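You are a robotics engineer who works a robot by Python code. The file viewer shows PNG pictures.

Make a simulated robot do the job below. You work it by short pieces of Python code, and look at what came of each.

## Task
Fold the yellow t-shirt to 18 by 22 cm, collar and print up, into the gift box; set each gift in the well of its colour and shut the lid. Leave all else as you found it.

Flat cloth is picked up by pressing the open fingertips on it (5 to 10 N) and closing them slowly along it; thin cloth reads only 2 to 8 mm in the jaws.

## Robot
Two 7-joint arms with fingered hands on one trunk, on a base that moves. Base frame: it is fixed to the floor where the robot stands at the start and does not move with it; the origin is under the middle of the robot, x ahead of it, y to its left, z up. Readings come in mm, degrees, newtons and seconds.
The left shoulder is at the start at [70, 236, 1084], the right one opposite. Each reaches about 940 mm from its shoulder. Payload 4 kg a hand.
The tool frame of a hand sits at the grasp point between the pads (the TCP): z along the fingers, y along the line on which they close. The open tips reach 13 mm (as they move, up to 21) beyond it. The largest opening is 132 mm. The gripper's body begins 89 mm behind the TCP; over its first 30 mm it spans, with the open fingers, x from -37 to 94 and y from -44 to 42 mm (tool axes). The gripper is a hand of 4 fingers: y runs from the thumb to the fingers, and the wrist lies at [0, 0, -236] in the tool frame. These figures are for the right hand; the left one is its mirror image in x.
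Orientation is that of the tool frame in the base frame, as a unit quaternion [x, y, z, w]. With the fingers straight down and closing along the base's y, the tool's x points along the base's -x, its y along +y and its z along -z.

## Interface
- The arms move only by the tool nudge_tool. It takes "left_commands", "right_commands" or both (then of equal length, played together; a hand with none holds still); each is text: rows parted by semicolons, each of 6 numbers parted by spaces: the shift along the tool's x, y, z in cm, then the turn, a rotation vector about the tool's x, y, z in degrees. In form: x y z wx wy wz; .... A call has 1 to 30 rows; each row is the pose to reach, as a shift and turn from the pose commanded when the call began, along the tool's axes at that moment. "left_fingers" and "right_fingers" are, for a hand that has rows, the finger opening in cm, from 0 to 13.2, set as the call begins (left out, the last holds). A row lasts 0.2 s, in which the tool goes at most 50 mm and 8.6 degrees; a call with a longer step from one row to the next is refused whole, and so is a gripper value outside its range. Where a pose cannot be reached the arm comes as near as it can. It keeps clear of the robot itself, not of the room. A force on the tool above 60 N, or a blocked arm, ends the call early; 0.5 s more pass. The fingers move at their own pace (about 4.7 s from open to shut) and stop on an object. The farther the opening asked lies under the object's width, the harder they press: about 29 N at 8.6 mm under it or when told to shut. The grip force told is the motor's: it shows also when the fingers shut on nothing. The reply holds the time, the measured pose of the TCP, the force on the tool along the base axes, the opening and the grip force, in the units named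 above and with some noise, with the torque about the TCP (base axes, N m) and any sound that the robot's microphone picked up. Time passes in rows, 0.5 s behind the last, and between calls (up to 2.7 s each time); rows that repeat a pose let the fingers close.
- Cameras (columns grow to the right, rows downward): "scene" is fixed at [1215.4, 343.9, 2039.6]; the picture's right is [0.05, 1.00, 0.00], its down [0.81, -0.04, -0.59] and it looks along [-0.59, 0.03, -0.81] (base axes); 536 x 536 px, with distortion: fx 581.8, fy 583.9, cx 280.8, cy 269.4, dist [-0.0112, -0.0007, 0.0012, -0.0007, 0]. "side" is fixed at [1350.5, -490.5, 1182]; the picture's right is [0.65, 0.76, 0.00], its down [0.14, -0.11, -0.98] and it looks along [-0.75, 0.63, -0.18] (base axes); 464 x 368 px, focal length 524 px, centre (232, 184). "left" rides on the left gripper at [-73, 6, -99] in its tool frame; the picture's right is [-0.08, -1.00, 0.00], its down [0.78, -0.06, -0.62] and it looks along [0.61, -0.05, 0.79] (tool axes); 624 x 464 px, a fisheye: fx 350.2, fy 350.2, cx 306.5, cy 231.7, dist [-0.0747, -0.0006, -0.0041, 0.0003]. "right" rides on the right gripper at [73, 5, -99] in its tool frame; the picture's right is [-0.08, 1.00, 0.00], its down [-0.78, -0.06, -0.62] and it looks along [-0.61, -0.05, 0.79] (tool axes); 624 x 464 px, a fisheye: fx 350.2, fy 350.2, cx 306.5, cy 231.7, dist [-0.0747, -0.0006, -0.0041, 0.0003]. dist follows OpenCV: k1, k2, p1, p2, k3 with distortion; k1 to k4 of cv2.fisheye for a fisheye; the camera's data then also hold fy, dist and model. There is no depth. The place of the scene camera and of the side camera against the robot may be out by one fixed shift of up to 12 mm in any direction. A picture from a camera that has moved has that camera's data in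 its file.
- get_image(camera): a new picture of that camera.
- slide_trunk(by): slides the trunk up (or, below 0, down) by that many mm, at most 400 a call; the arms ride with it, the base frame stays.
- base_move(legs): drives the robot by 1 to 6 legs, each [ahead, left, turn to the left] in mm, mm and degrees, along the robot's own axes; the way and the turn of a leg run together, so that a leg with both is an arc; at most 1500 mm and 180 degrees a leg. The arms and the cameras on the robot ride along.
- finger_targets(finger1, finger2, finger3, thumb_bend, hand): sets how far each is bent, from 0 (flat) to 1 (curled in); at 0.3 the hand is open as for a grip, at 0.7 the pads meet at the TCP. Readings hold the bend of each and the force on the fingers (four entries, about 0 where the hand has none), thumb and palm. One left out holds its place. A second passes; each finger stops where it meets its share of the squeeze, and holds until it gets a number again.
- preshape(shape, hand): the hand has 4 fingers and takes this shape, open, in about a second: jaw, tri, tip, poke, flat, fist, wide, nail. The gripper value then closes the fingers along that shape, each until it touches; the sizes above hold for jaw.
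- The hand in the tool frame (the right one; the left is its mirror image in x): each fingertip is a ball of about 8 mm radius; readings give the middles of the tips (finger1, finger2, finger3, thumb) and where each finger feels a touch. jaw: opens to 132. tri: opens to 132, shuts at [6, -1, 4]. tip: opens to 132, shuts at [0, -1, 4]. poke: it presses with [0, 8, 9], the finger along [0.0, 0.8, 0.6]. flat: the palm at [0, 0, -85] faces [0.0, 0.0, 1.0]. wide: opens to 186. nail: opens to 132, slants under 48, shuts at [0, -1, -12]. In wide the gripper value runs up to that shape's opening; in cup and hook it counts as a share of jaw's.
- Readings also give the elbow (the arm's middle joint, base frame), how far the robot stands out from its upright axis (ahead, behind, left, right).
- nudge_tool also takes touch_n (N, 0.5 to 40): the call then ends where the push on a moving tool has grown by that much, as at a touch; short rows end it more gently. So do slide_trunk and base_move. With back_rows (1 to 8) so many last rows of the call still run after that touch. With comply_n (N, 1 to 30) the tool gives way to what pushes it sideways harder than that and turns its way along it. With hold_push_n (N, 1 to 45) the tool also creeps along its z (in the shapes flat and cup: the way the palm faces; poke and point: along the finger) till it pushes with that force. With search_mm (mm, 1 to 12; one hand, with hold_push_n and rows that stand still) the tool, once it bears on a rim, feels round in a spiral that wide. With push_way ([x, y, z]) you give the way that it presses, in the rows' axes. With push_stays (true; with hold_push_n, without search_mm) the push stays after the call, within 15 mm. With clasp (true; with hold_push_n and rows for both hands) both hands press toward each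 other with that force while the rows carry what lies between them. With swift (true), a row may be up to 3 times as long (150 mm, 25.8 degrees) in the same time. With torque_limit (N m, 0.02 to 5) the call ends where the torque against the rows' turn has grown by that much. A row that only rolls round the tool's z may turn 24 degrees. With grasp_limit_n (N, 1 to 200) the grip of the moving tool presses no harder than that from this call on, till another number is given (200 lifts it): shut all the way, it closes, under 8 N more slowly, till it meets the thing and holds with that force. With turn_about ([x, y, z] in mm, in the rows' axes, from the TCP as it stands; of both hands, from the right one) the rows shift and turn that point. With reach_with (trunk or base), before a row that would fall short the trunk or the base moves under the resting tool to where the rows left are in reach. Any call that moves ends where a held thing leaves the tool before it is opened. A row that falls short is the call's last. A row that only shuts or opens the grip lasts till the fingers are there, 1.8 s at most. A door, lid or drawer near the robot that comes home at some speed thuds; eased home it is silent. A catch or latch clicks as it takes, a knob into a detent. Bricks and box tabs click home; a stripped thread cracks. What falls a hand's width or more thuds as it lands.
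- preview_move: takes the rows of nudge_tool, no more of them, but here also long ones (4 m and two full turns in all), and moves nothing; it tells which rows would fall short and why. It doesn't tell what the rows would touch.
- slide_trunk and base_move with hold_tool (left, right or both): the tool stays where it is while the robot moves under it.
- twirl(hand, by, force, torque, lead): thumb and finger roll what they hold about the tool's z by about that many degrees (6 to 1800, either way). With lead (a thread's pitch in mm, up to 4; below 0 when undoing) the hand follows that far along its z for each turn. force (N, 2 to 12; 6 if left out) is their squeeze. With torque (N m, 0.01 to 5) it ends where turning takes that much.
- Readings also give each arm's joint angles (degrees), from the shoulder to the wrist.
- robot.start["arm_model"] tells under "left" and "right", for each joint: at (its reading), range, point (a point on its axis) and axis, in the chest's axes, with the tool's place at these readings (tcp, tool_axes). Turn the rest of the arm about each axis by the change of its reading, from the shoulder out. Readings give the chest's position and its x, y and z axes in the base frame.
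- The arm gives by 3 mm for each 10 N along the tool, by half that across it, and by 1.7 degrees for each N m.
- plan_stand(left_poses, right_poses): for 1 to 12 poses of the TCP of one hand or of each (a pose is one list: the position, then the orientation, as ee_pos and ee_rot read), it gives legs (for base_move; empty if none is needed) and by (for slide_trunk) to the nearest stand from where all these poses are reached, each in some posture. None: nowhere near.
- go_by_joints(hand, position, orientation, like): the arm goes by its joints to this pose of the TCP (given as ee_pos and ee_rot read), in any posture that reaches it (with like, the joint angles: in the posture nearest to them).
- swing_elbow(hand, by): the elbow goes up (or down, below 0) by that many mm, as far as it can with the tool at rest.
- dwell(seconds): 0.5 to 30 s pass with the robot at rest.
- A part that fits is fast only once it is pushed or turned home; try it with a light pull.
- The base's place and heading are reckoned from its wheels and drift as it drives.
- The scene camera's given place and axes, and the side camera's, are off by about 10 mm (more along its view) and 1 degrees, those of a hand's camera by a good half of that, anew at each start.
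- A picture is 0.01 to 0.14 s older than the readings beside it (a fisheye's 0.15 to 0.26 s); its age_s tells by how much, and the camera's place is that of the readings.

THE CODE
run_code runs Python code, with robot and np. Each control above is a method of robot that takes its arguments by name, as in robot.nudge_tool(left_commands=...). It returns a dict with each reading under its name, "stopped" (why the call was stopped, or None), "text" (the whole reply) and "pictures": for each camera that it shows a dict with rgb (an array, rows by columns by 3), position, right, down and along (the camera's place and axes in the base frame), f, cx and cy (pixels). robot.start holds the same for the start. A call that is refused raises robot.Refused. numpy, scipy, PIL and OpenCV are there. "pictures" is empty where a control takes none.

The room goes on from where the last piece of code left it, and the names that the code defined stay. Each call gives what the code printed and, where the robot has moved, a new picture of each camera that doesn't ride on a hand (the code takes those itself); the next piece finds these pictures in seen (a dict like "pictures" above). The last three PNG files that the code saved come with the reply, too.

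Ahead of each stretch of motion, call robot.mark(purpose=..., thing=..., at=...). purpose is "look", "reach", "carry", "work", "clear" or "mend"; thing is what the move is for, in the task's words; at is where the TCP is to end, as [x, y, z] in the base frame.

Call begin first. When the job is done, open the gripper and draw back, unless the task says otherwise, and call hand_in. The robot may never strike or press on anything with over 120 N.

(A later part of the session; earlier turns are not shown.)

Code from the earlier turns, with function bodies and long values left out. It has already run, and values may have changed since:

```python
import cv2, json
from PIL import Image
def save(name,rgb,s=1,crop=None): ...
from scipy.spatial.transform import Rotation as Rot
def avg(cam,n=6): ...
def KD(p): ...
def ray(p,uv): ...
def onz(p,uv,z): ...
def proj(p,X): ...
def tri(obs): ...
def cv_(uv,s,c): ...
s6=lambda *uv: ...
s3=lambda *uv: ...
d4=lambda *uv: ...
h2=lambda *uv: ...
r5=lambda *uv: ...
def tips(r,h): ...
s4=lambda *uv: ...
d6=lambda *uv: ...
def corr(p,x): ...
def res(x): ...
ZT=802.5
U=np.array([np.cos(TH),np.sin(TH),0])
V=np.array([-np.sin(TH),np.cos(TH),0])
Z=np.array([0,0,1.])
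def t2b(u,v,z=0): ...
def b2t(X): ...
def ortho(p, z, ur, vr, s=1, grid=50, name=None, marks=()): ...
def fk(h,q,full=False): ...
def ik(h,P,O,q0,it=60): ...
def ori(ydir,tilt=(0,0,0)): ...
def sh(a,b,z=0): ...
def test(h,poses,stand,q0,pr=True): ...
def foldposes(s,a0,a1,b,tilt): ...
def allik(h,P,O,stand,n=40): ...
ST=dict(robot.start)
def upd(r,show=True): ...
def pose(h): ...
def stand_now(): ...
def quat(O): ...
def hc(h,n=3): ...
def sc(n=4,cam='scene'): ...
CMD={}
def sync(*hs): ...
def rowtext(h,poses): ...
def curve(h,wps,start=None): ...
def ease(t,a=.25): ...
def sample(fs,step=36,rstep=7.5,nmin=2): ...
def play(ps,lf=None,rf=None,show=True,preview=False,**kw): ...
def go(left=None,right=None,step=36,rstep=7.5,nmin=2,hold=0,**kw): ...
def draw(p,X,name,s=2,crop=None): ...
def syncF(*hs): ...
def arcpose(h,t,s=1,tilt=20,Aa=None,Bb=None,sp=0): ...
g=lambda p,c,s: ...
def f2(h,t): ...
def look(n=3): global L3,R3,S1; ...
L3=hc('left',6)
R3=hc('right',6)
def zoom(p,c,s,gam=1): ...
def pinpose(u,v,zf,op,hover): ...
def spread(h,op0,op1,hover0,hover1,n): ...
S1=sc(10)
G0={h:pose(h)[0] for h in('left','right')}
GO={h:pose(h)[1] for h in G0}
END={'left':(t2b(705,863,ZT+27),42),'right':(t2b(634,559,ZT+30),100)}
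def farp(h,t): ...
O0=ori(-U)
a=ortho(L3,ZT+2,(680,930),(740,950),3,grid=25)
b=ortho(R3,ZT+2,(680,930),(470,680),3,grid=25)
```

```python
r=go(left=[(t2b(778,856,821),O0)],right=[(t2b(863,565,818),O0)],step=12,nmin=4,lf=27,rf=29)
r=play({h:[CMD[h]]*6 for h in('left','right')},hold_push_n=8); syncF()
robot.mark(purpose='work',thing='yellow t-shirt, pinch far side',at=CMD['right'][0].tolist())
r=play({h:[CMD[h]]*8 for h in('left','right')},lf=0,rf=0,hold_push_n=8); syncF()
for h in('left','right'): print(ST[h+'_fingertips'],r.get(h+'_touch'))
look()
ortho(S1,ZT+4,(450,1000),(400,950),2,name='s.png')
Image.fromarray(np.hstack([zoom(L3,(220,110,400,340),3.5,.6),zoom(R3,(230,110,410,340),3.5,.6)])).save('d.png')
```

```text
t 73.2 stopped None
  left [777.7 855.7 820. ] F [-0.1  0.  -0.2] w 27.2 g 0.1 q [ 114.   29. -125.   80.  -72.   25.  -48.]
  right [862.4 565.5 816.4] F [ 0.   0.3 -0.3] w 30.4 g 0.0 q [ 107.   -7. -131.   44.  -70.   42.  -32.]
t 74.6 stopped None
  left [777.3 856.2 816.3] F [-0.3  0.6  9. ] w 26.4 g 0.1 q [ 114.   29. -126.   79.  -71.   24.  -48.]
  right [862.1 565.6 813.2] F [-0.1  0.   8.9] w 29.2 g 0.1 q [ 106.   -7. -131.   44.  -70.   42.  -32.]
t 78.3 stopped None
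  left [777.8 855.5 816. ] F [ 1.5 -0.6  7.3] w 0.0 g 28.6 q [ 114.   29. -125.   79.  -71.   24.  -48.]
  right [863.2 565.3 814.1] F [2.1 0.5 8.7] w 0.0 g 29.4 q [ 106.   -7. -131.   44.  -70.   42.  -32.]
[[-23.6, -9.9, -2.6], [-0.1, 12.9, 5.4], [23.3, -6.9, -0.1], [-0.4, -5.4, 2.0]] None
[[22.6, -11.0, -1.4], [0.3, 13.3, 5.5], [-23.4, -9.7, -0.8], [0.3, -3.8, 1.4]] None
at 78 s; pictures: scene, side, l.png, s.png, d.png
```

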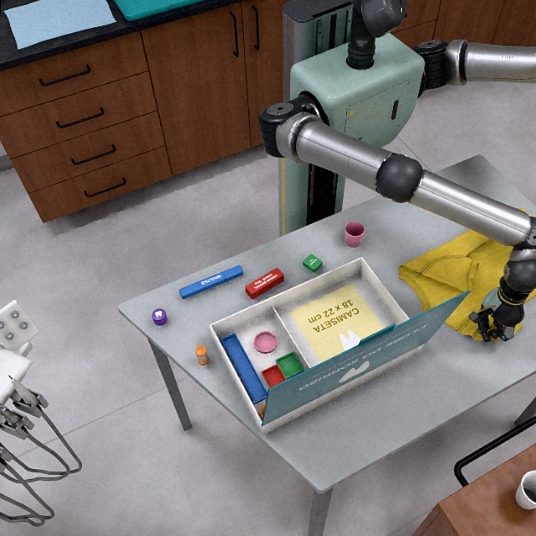

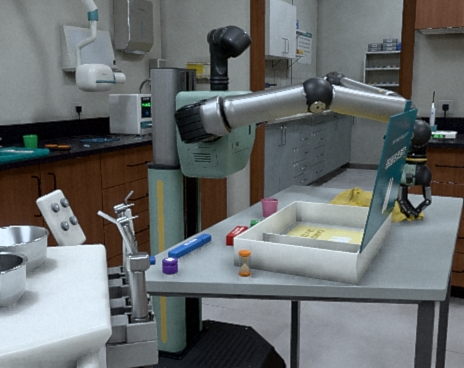

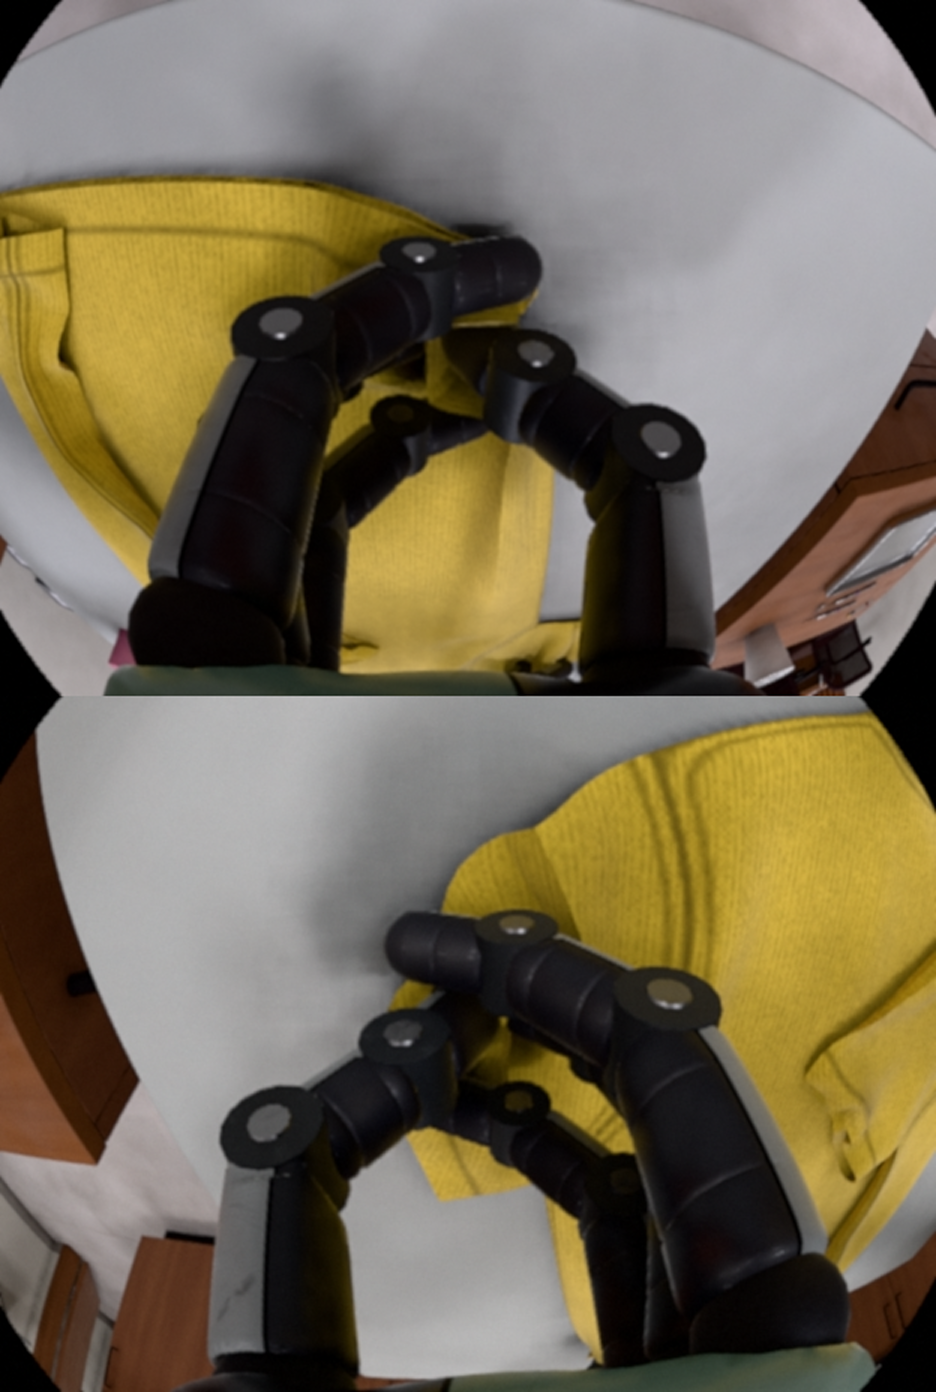

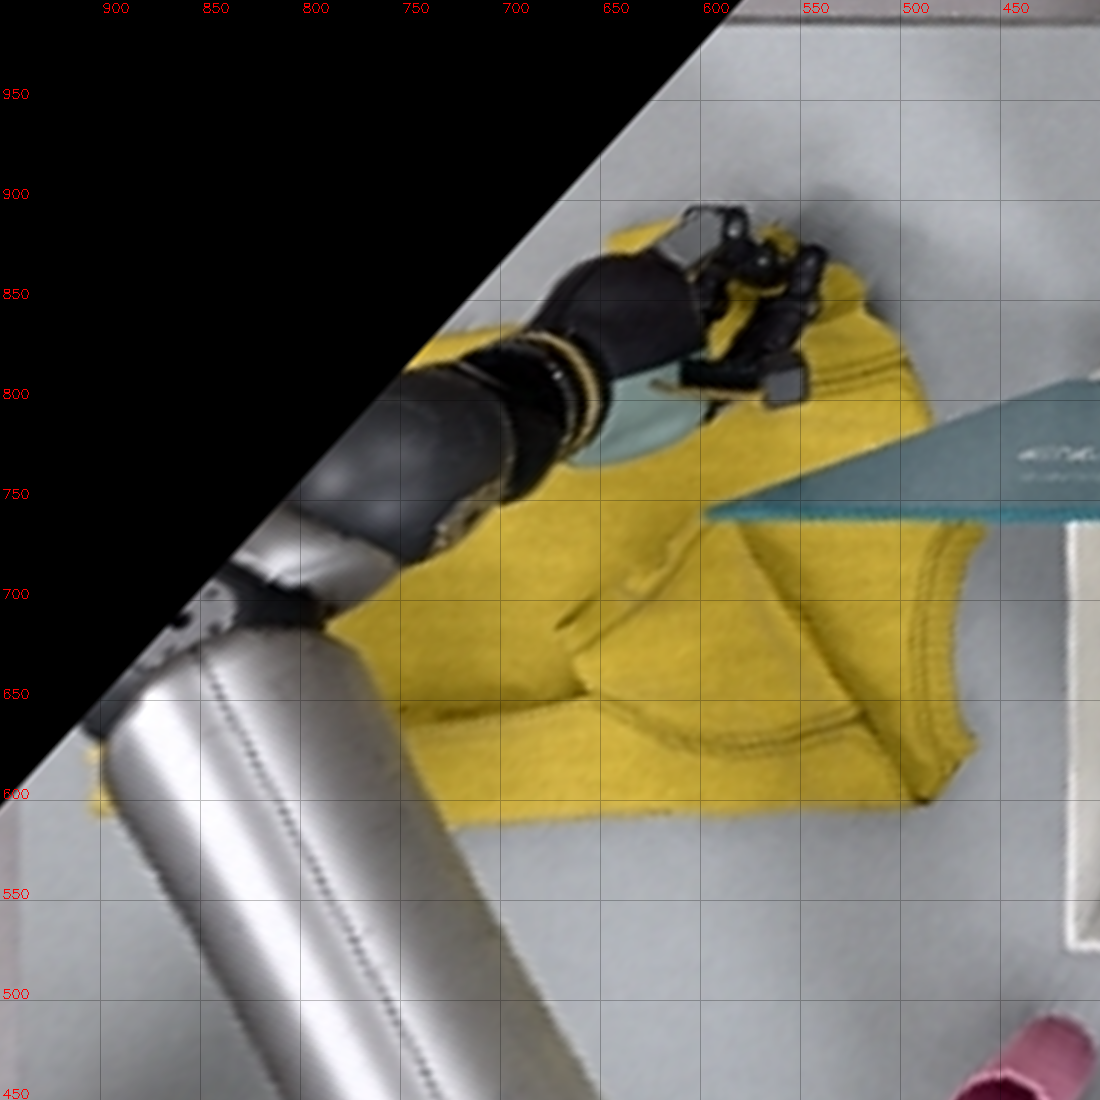

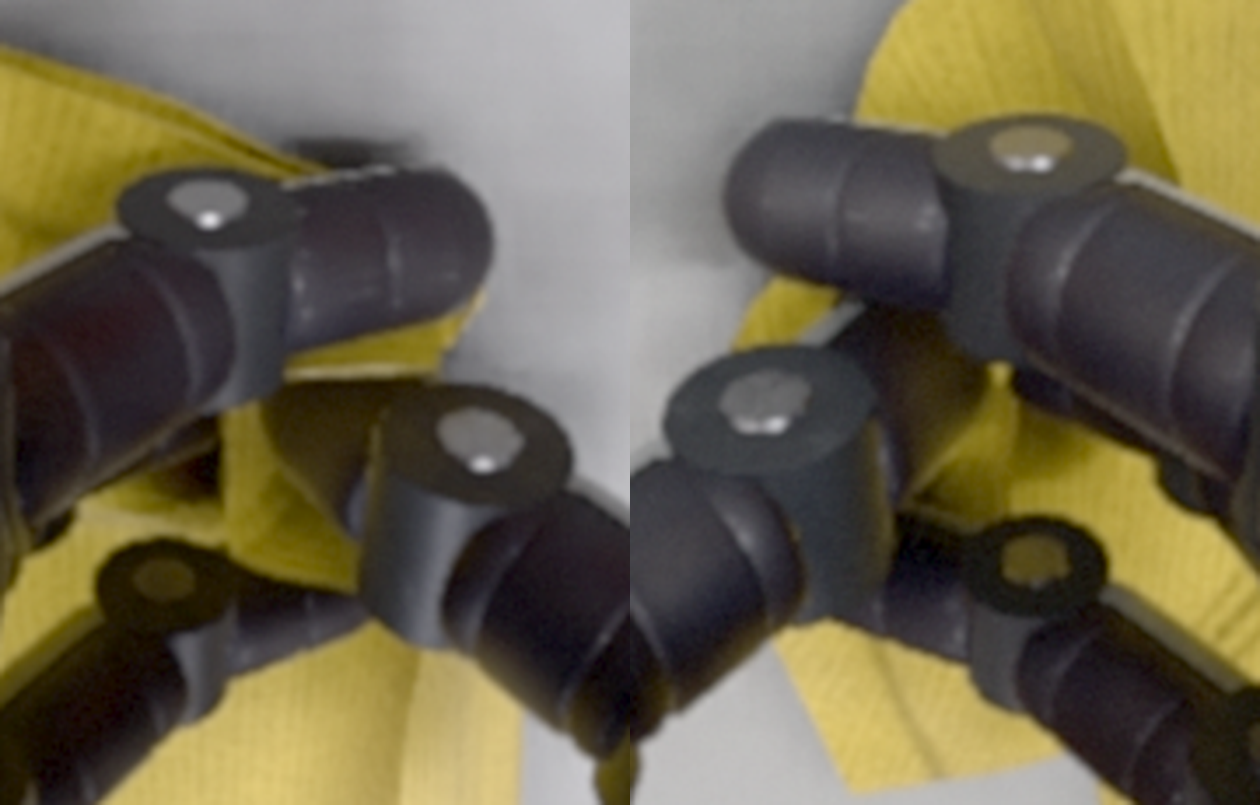

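```python
G0={h:pose(h)[0] for h in('left','right')}; GO={h:pose(h)[1] for h in G0}
END={'left':(t2b(738,860,ZT+32),37),'right':(t2b(679,565,ZT+35),90)}
robot.mark(purpose='work',thing='yellow t-shirt, fold far side in',at=END['right'][0].tolist())
r=play(sample({h:(lambda t,h=h:farp(h,.5*t)) for h in G0},step=18))
for h in('left','right'): print(ST[h+'_fingertips'])
look()
ortho(S1,ZT+4,(450,1000),(400,950),2,name='s.png')
```

```text
t 81.7 stopped None
  left [757.7 858.3 837.7] F [-0.4 -0.3  0.1] w 0.0 g 28.6 q [ 119.   45. -122.  105.  -65.    3.  -37.]
  right [770.9 565.2 891.4] F [0.8 0.7 0.6] w 0.0 g 29.0 q [ 120.   12. -111.   96.  -72.   10.   -2.]
[[-22.8, -11.3, -1.8], [0.4, 16.3, 8.0], [22.9, -8.1, -1.5], [0.0, 4.5, -3.1]]
[[23.1, -14.7, -1.3], [-0.1, 18.3, 10.2], [-22.7, -13.9, -1.7], [0.3, 5.4, 0.4]]
at 82 s; pictures: scene, side, l.png, s.png
```

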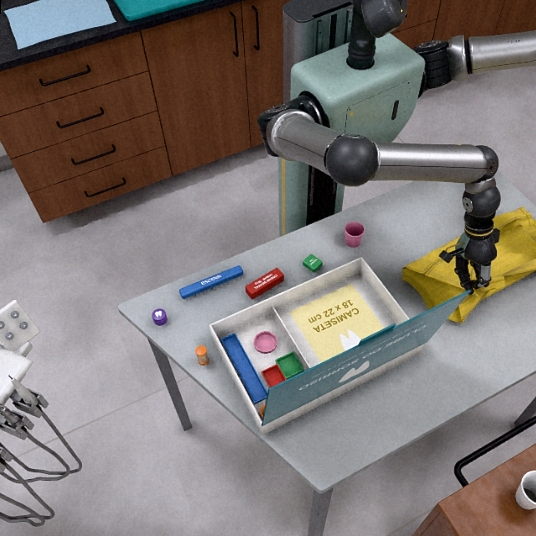

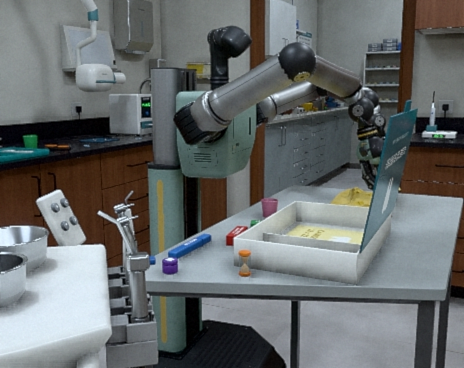

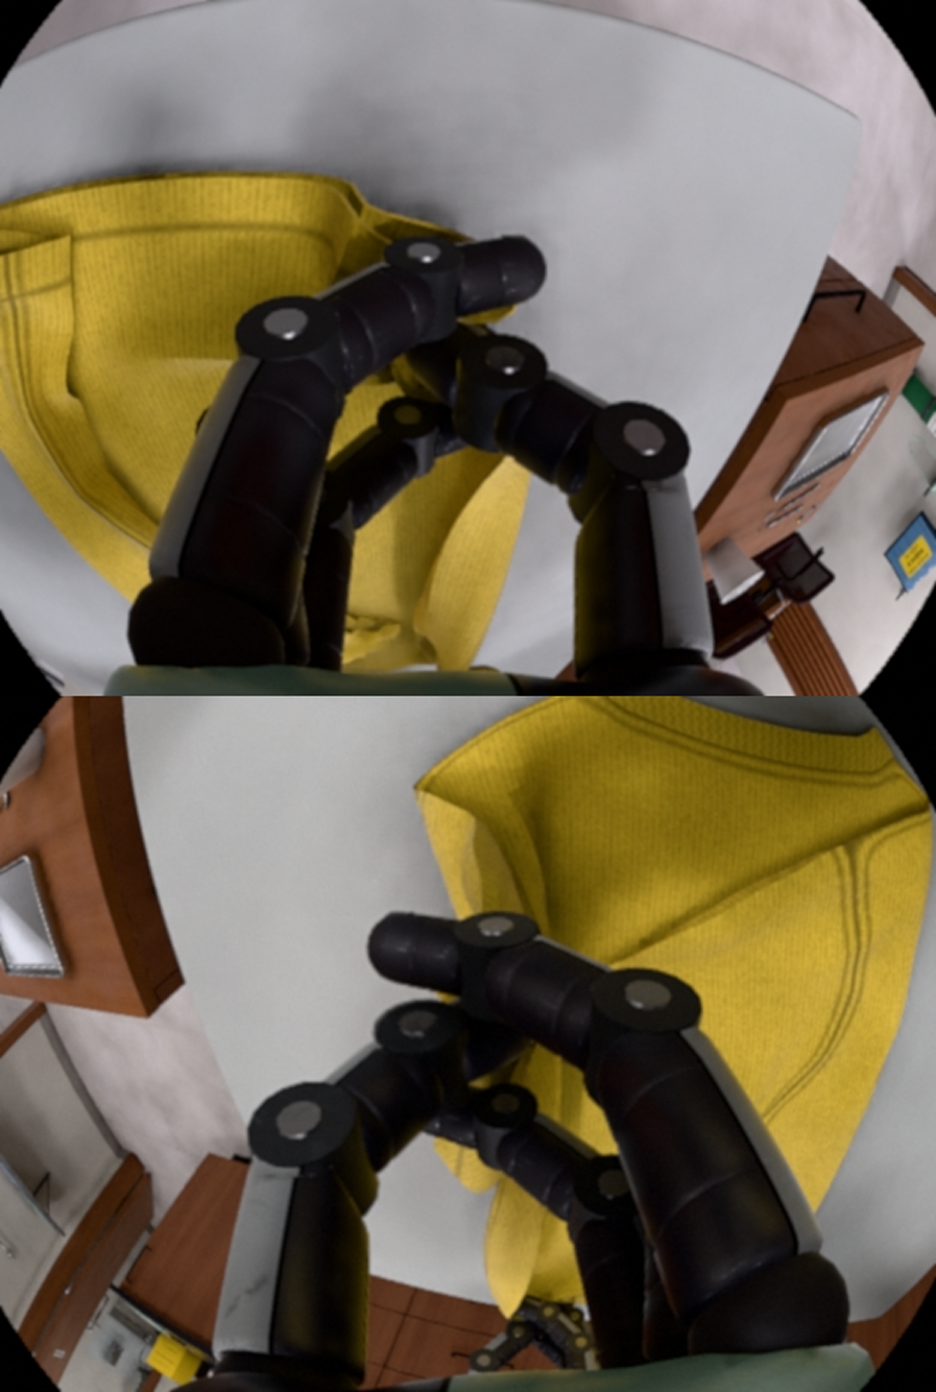

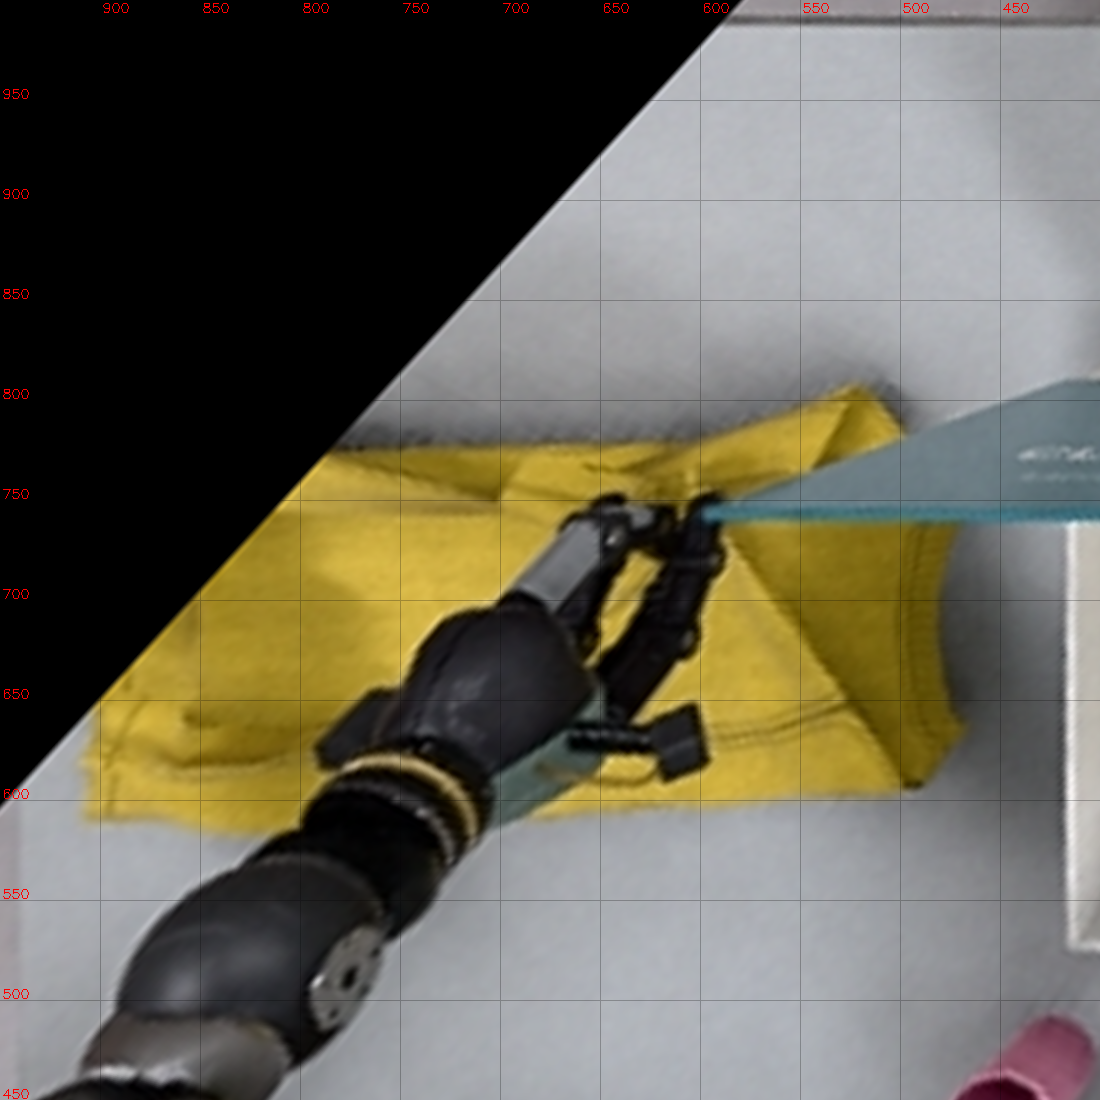

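```python
ex={'left':3*V,'right':6*U+6*V}
def f2(h,t):
    P,O=farp(h,.5+.5*t); return P+ex[h]*t,O
r=play(sample({h:(lambda t,h=h:f2(h,t)) for h in G0},step=18))
look()
ortho(S1,ZT+4,(450,1000),(400,950),2,name='s.png')
a=ortho(L3,ZT+4,(530,860),(620,950),2);b=ortho(R3,ZT+4,(530,860),(440,770),2)
Image.fromarray(np.hstack([a,b])).save('d.png')
```

```text
t 84.2 stopped None
  left [737.8 862.9 832.2] F [-0.3 -1.5 -0.2] w 0.0 g 28.9 q [ 119.   58. -123.  123.  -56.  -21.  -35.]
  right [685.1 570.4 836.6] F [1.2 1.8 1.7] w 0.0 g 29.4 q [ 121.    4. -116.  123.  -73.  -16.   32.]
at 84 s; pictures: scene, side, l.png, s.png, d.png
```

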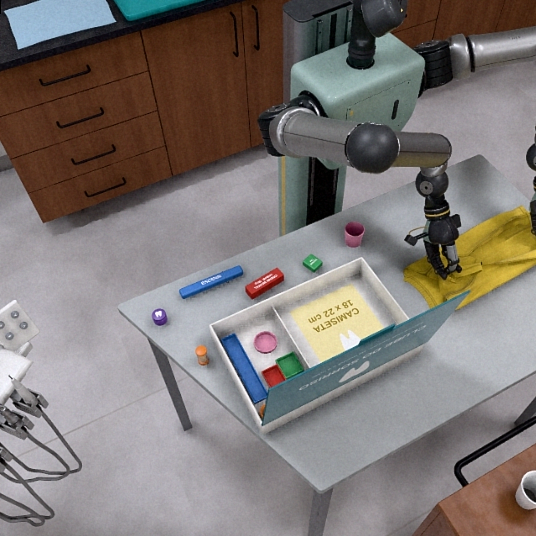

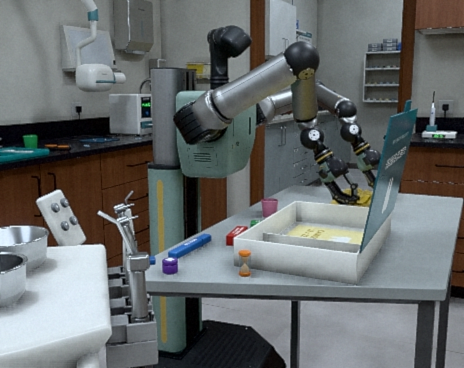

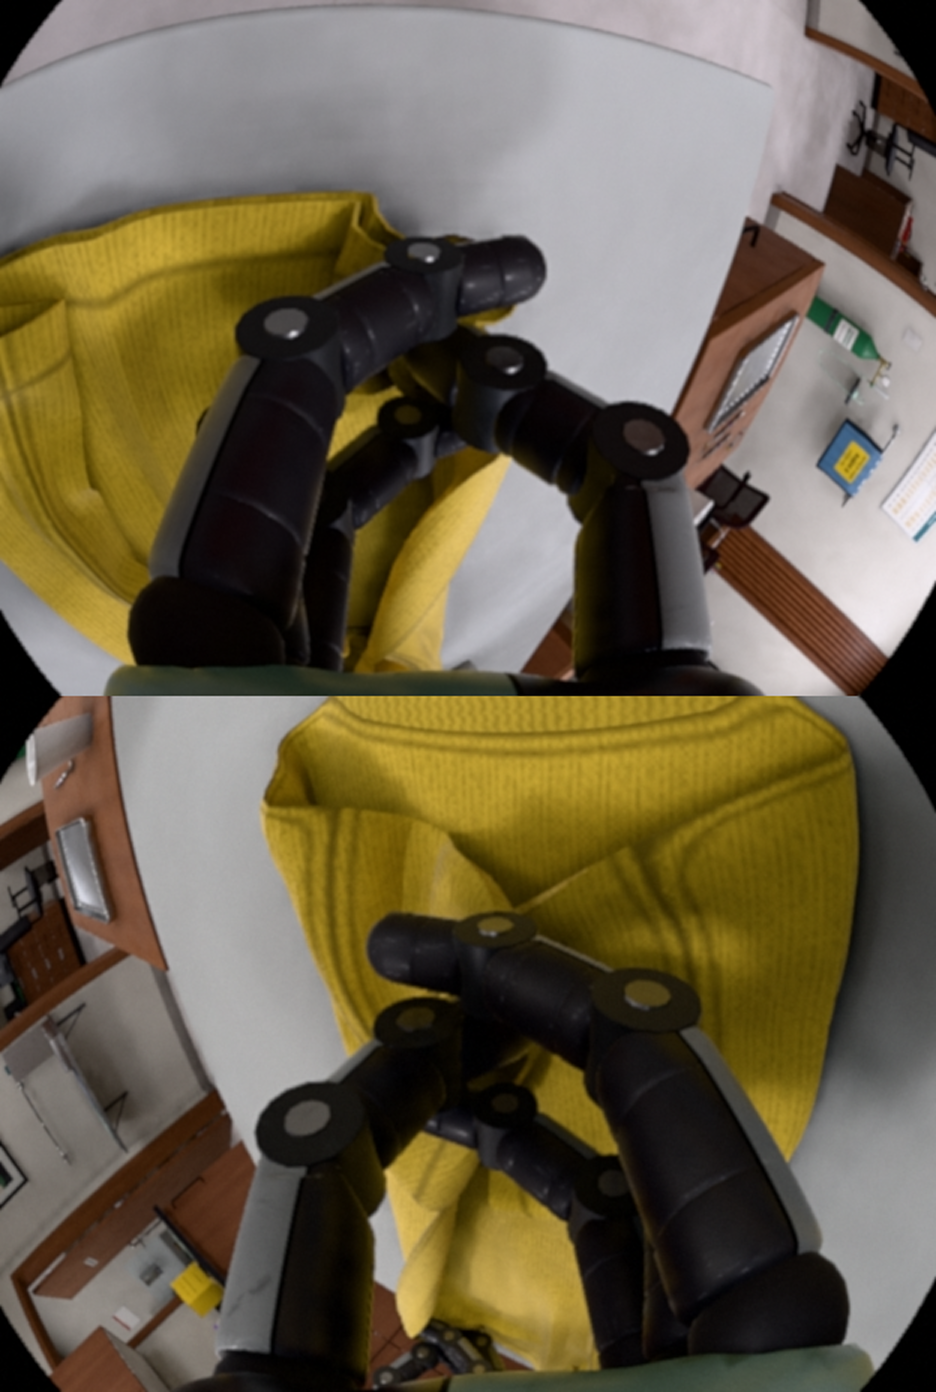

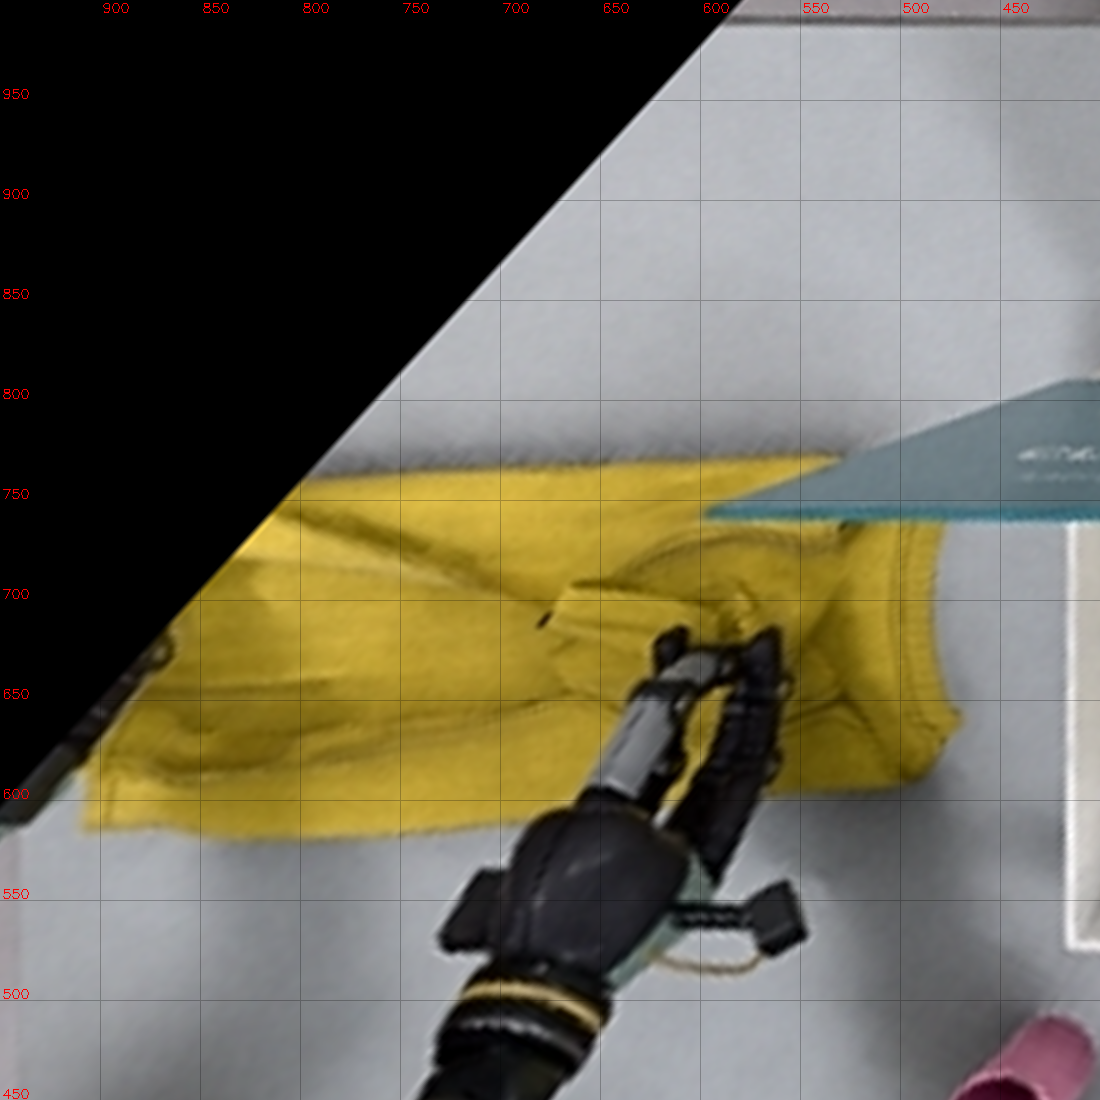

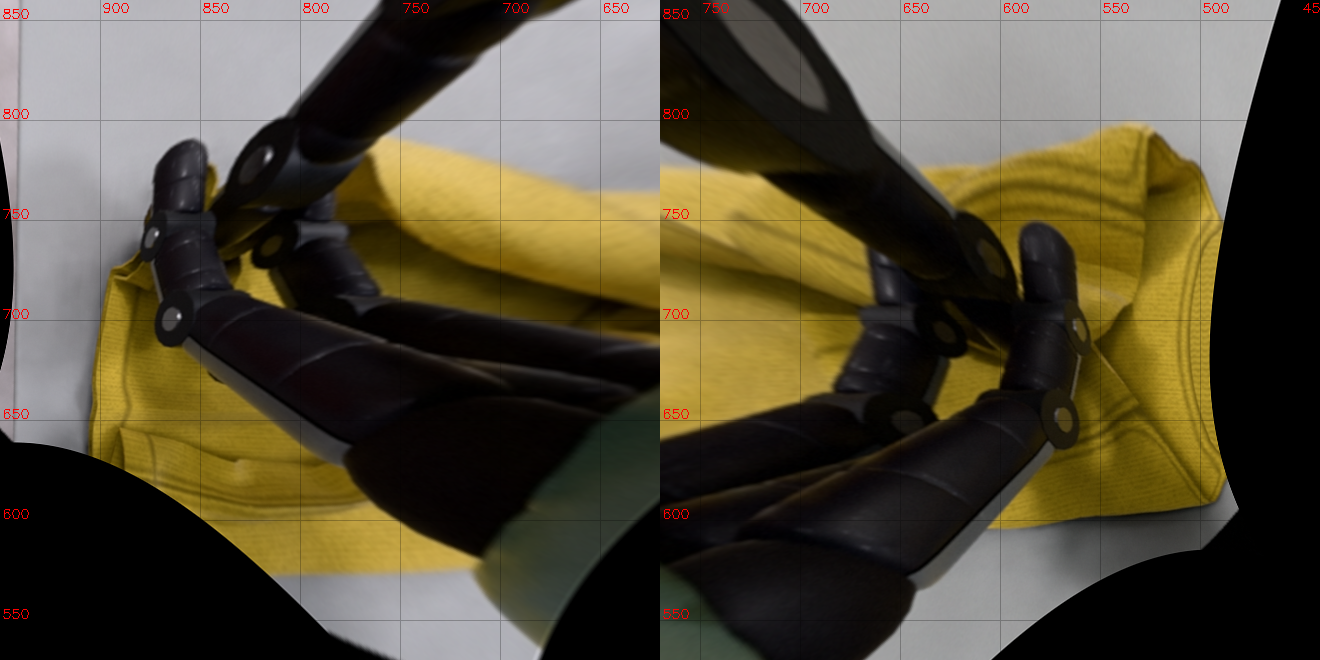

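```python
robot.mark(purpose='clear',thing='yellow t-shirt, far sleeve',at=t2b(665,572,850).tolist())
P,O=CMD['right']
ps={'right':[(P-x*U+z*Z+2*V,ori(-U,-V*t)) for x,z,t in[(1,0,31),(3,0,26),(6,0,20),(9,0,14),(12,0,9),(15,0,5),(18,1,2),(22,5,0),(24,18,0),(22,30,0)]]}
r=play(ps,rf=26)
look()
ortho(S1,ZT+4,(450,1000),(400,950),2,name='s.png')
```

```text
t 86.7 stopped None
  left [737.8 863.3 832.4] F [-0.2 -0.2  0.2] w 0.0 g 28.9 q [ 120.   57. -124.  123.  -55.  -21.  -35.]
  right [662.4 572.  866.4] F [-0.  -0.1 -0.4] w 26.8 g 0.1 q [ 120.   12. -111.  104.  -70.   26.    6.]
at 87 s; pictures: scene, side, l.png, s.png
```

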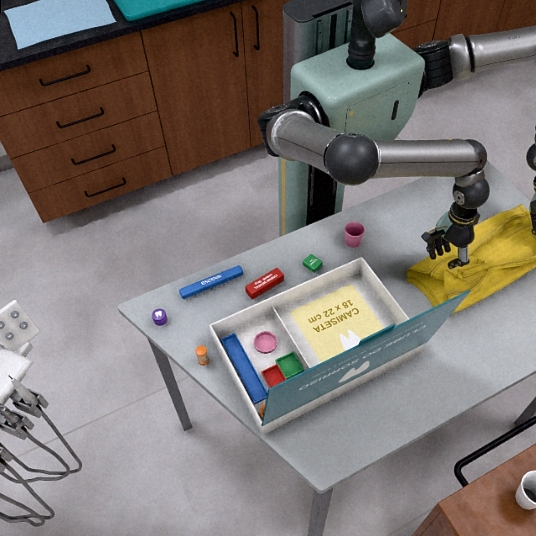

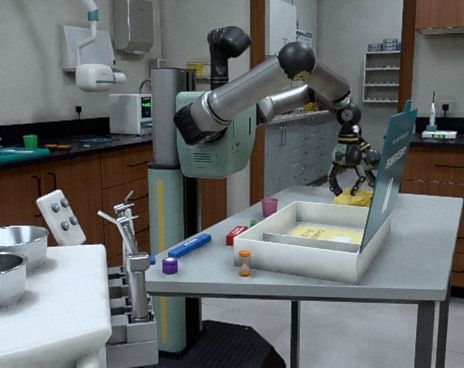

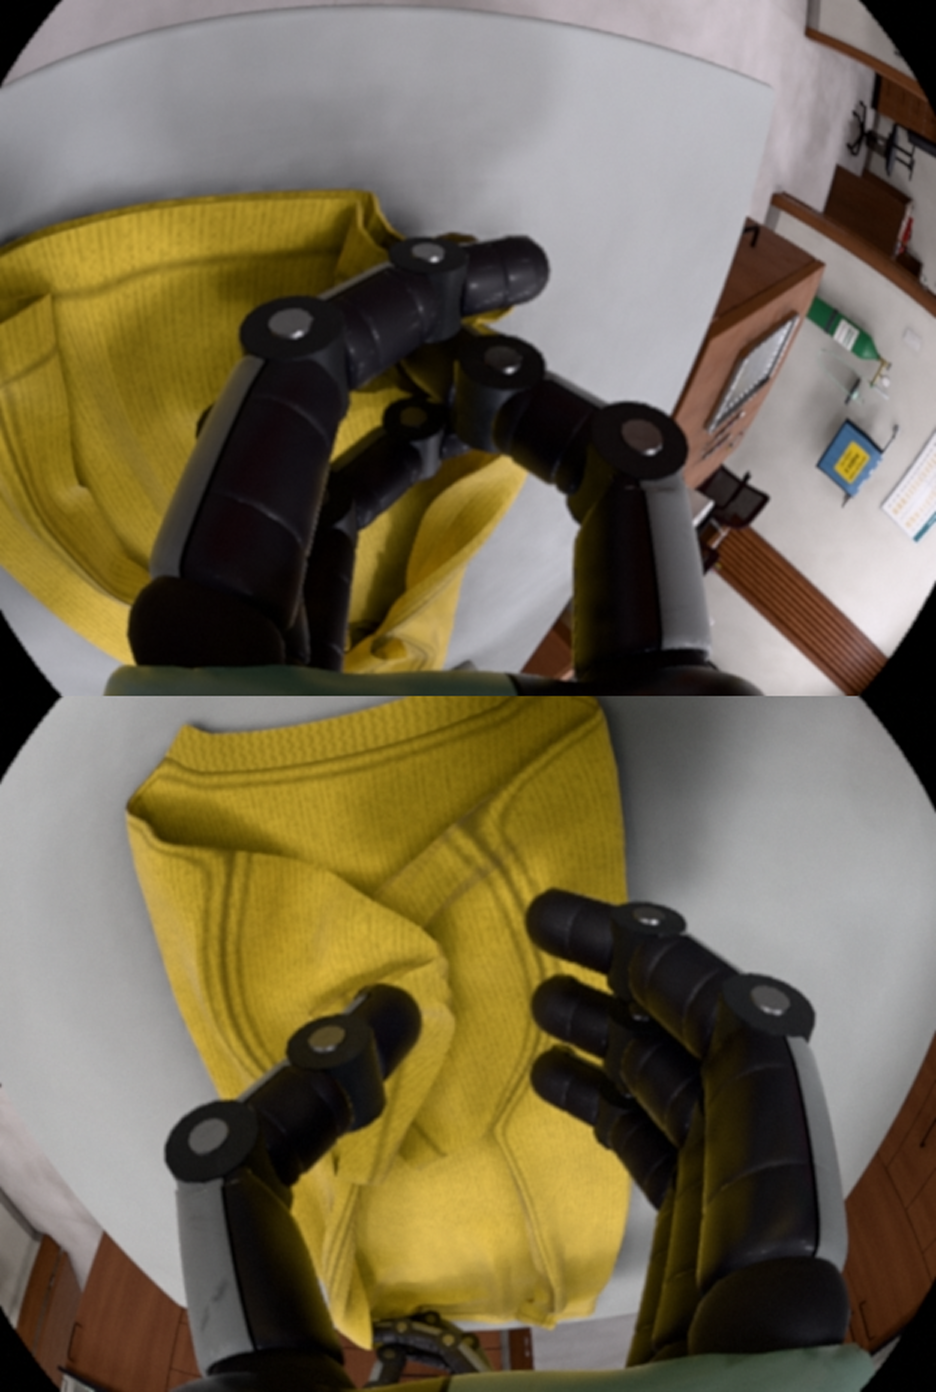

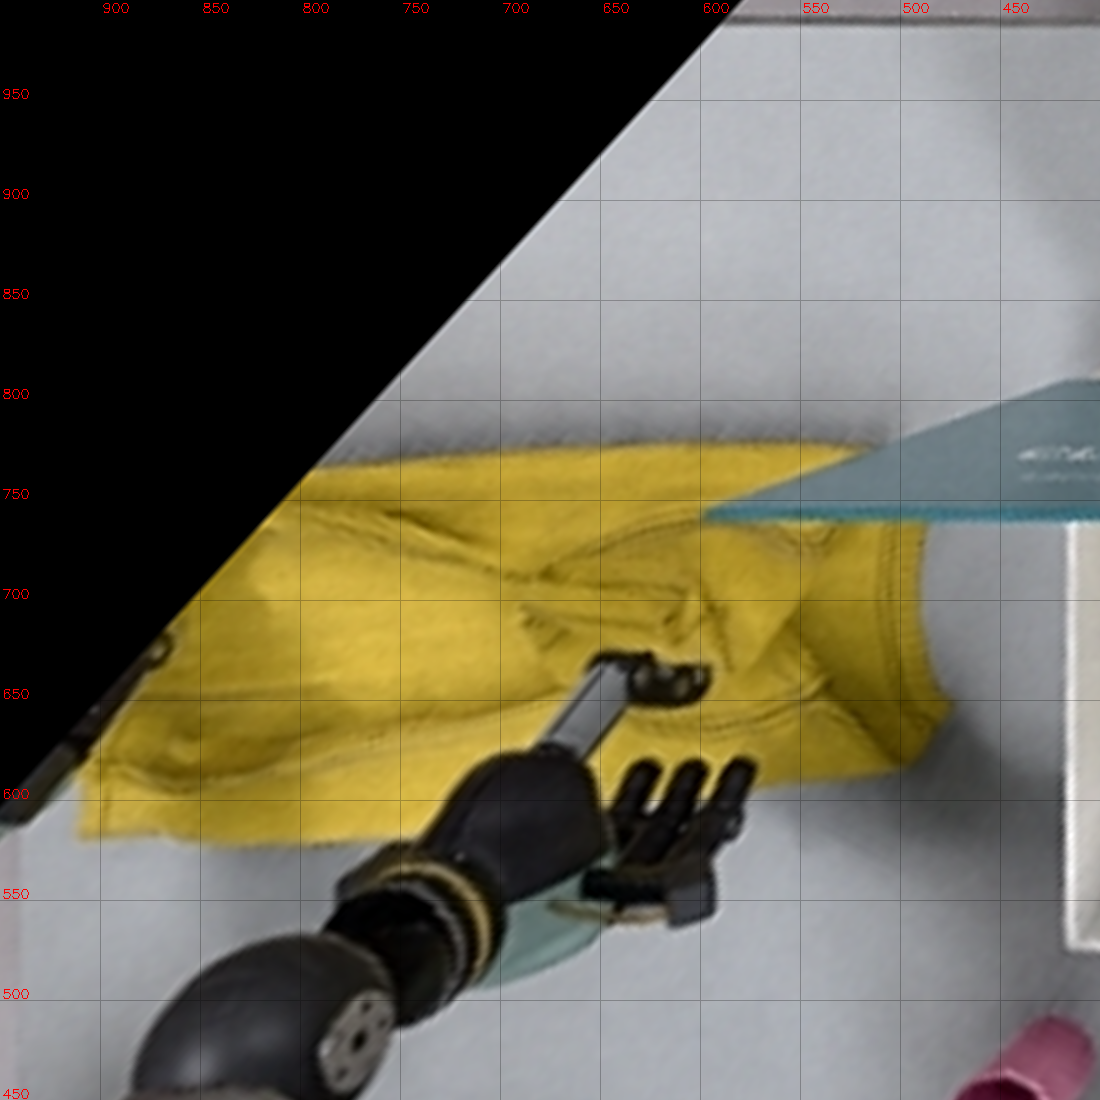

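```python
D1=sc(12,'side');S1=sc(10)
c=(300,165,390,225)
im=zoom(D1,c,12)
for z in (0,20,40,60):
  for u in(600,650,700,750):
    q=(proj(D1,t2b(u,600,ZT+z))[0]-np.array(c[:2])+.5)*12; cv2.circle(im,(int(q[0]),int(q[1])),3,(255,0,255),-1)
Image.fromarray(im).save('d.png')
Image.fromarray(zoom(S1,(385,195,536,330),8)).save('s.png')
Image.fromarray(zoom(R3,(60,0,460,464),2.5)).save('l.png')
```

```text
at 89 s; pictures: d.png, s.png, l.png
```

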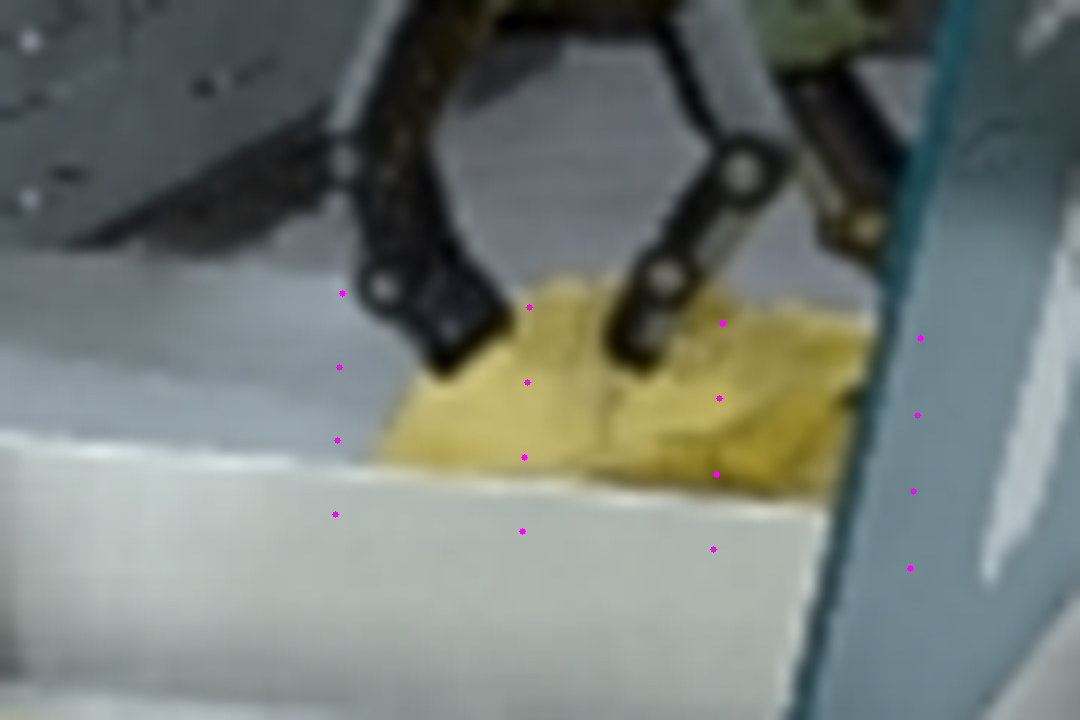

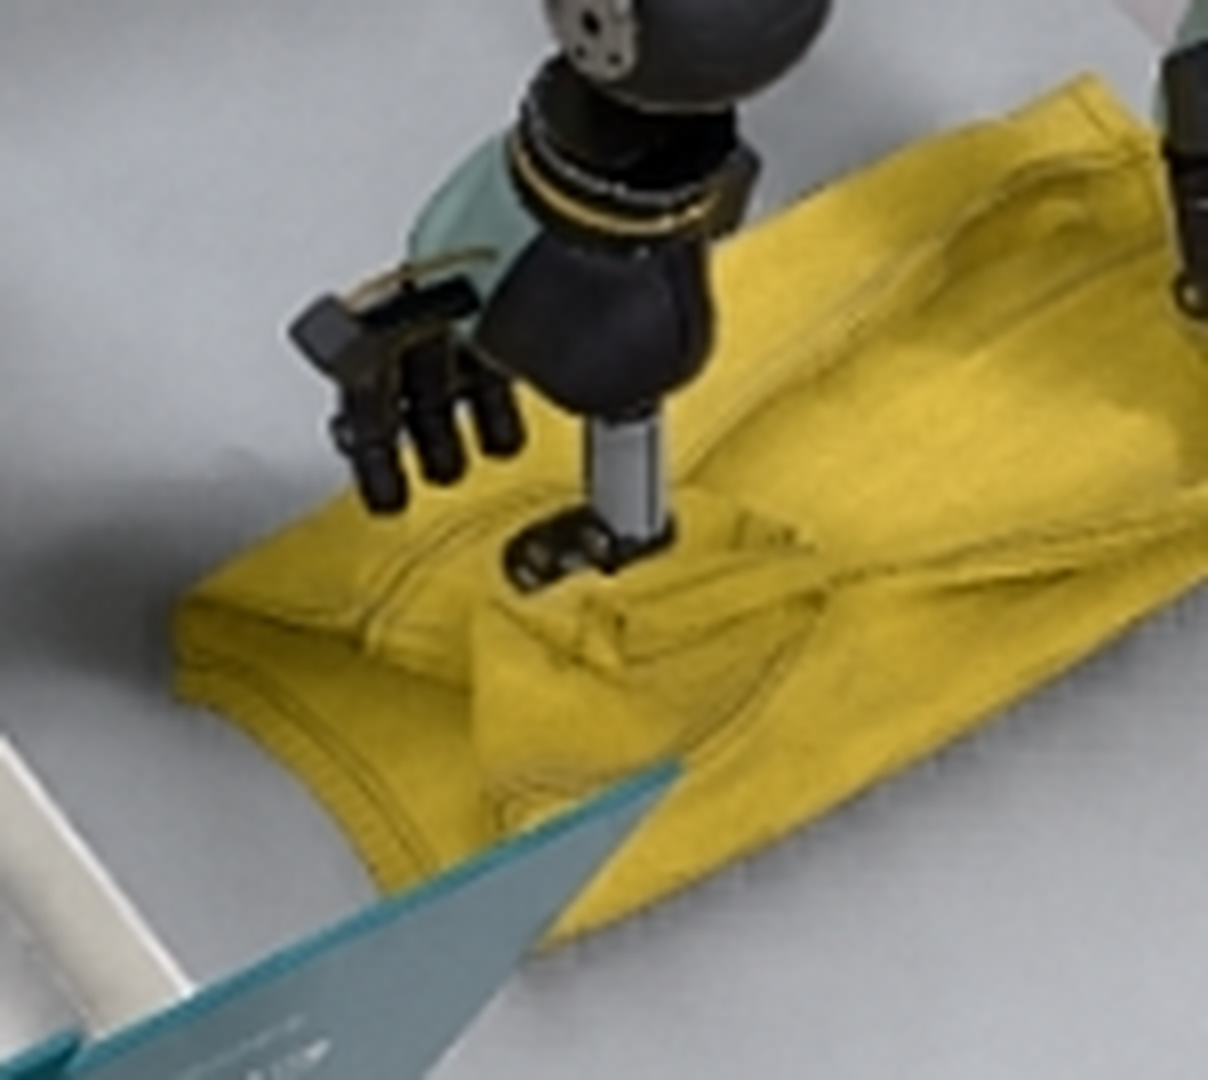

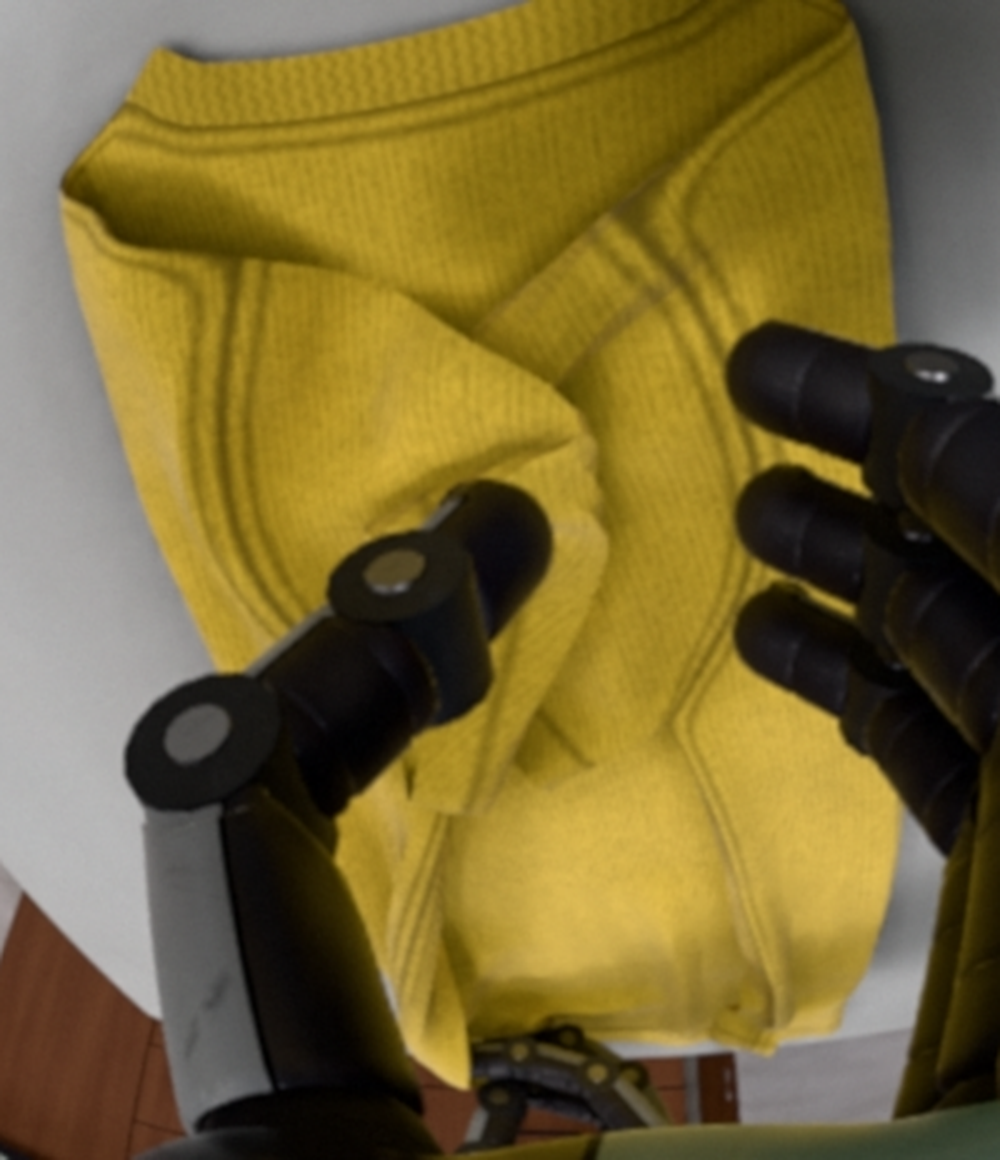

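```python
robot.mark(purpose='work',thing='yellow t-shirt, stroke far sleeve flat',at=t2b(718,596,822).tolist())
On=ori(-U+.08*V*0,V*4)
def thumbpose(u,v,z): return t2b(u,v,z)-On@np.array([0,-46,4]),On
r=go(right=[thumbpose(764,596,868)],nmin=4)
r=upd(robot.finger_targets(finger1=.79,finger2=.79,finger3=.79,thumb_bend=.48,hand='right'))
print(b2t(tips(ST,'right')))
look()
```

```text
t 90.4 stopped None
  left [738.2 863.3 832.3] F [-0.3 -0.1  0. ] w 0.0 g 29.1 q [ 120.   57. -124.  123.  -55.  -21.  -35.]
  right [718.5 595.8 874.2] F [ 0.2 -0.2 -0.3] w 26.8 g 0.0 q [ 119.    4. -115.   83.  -72.   35.   -8.]
t 91.3 stopped None
  left [738.2 863.2 832.3] F [-0.2 -0.2  0. ] w 0.0 g 29.0 q [ 120.   57. -124.  123.  -55.  -21.  -35.]
  right [718.2 595.7 874.3] F [ 0.  -0.1 -0.2] w 31.2 g 0.2 q [ 119.    4. -115.   83.  -72.   35.   -7.]
[[724.2 573.2 880.3]
 [724.6 595.4 880.1]
 [724.4 619.  880.1]
 [762.6 596.2 866.9]]
at 91 s; pictures: scene, side, l.png
```

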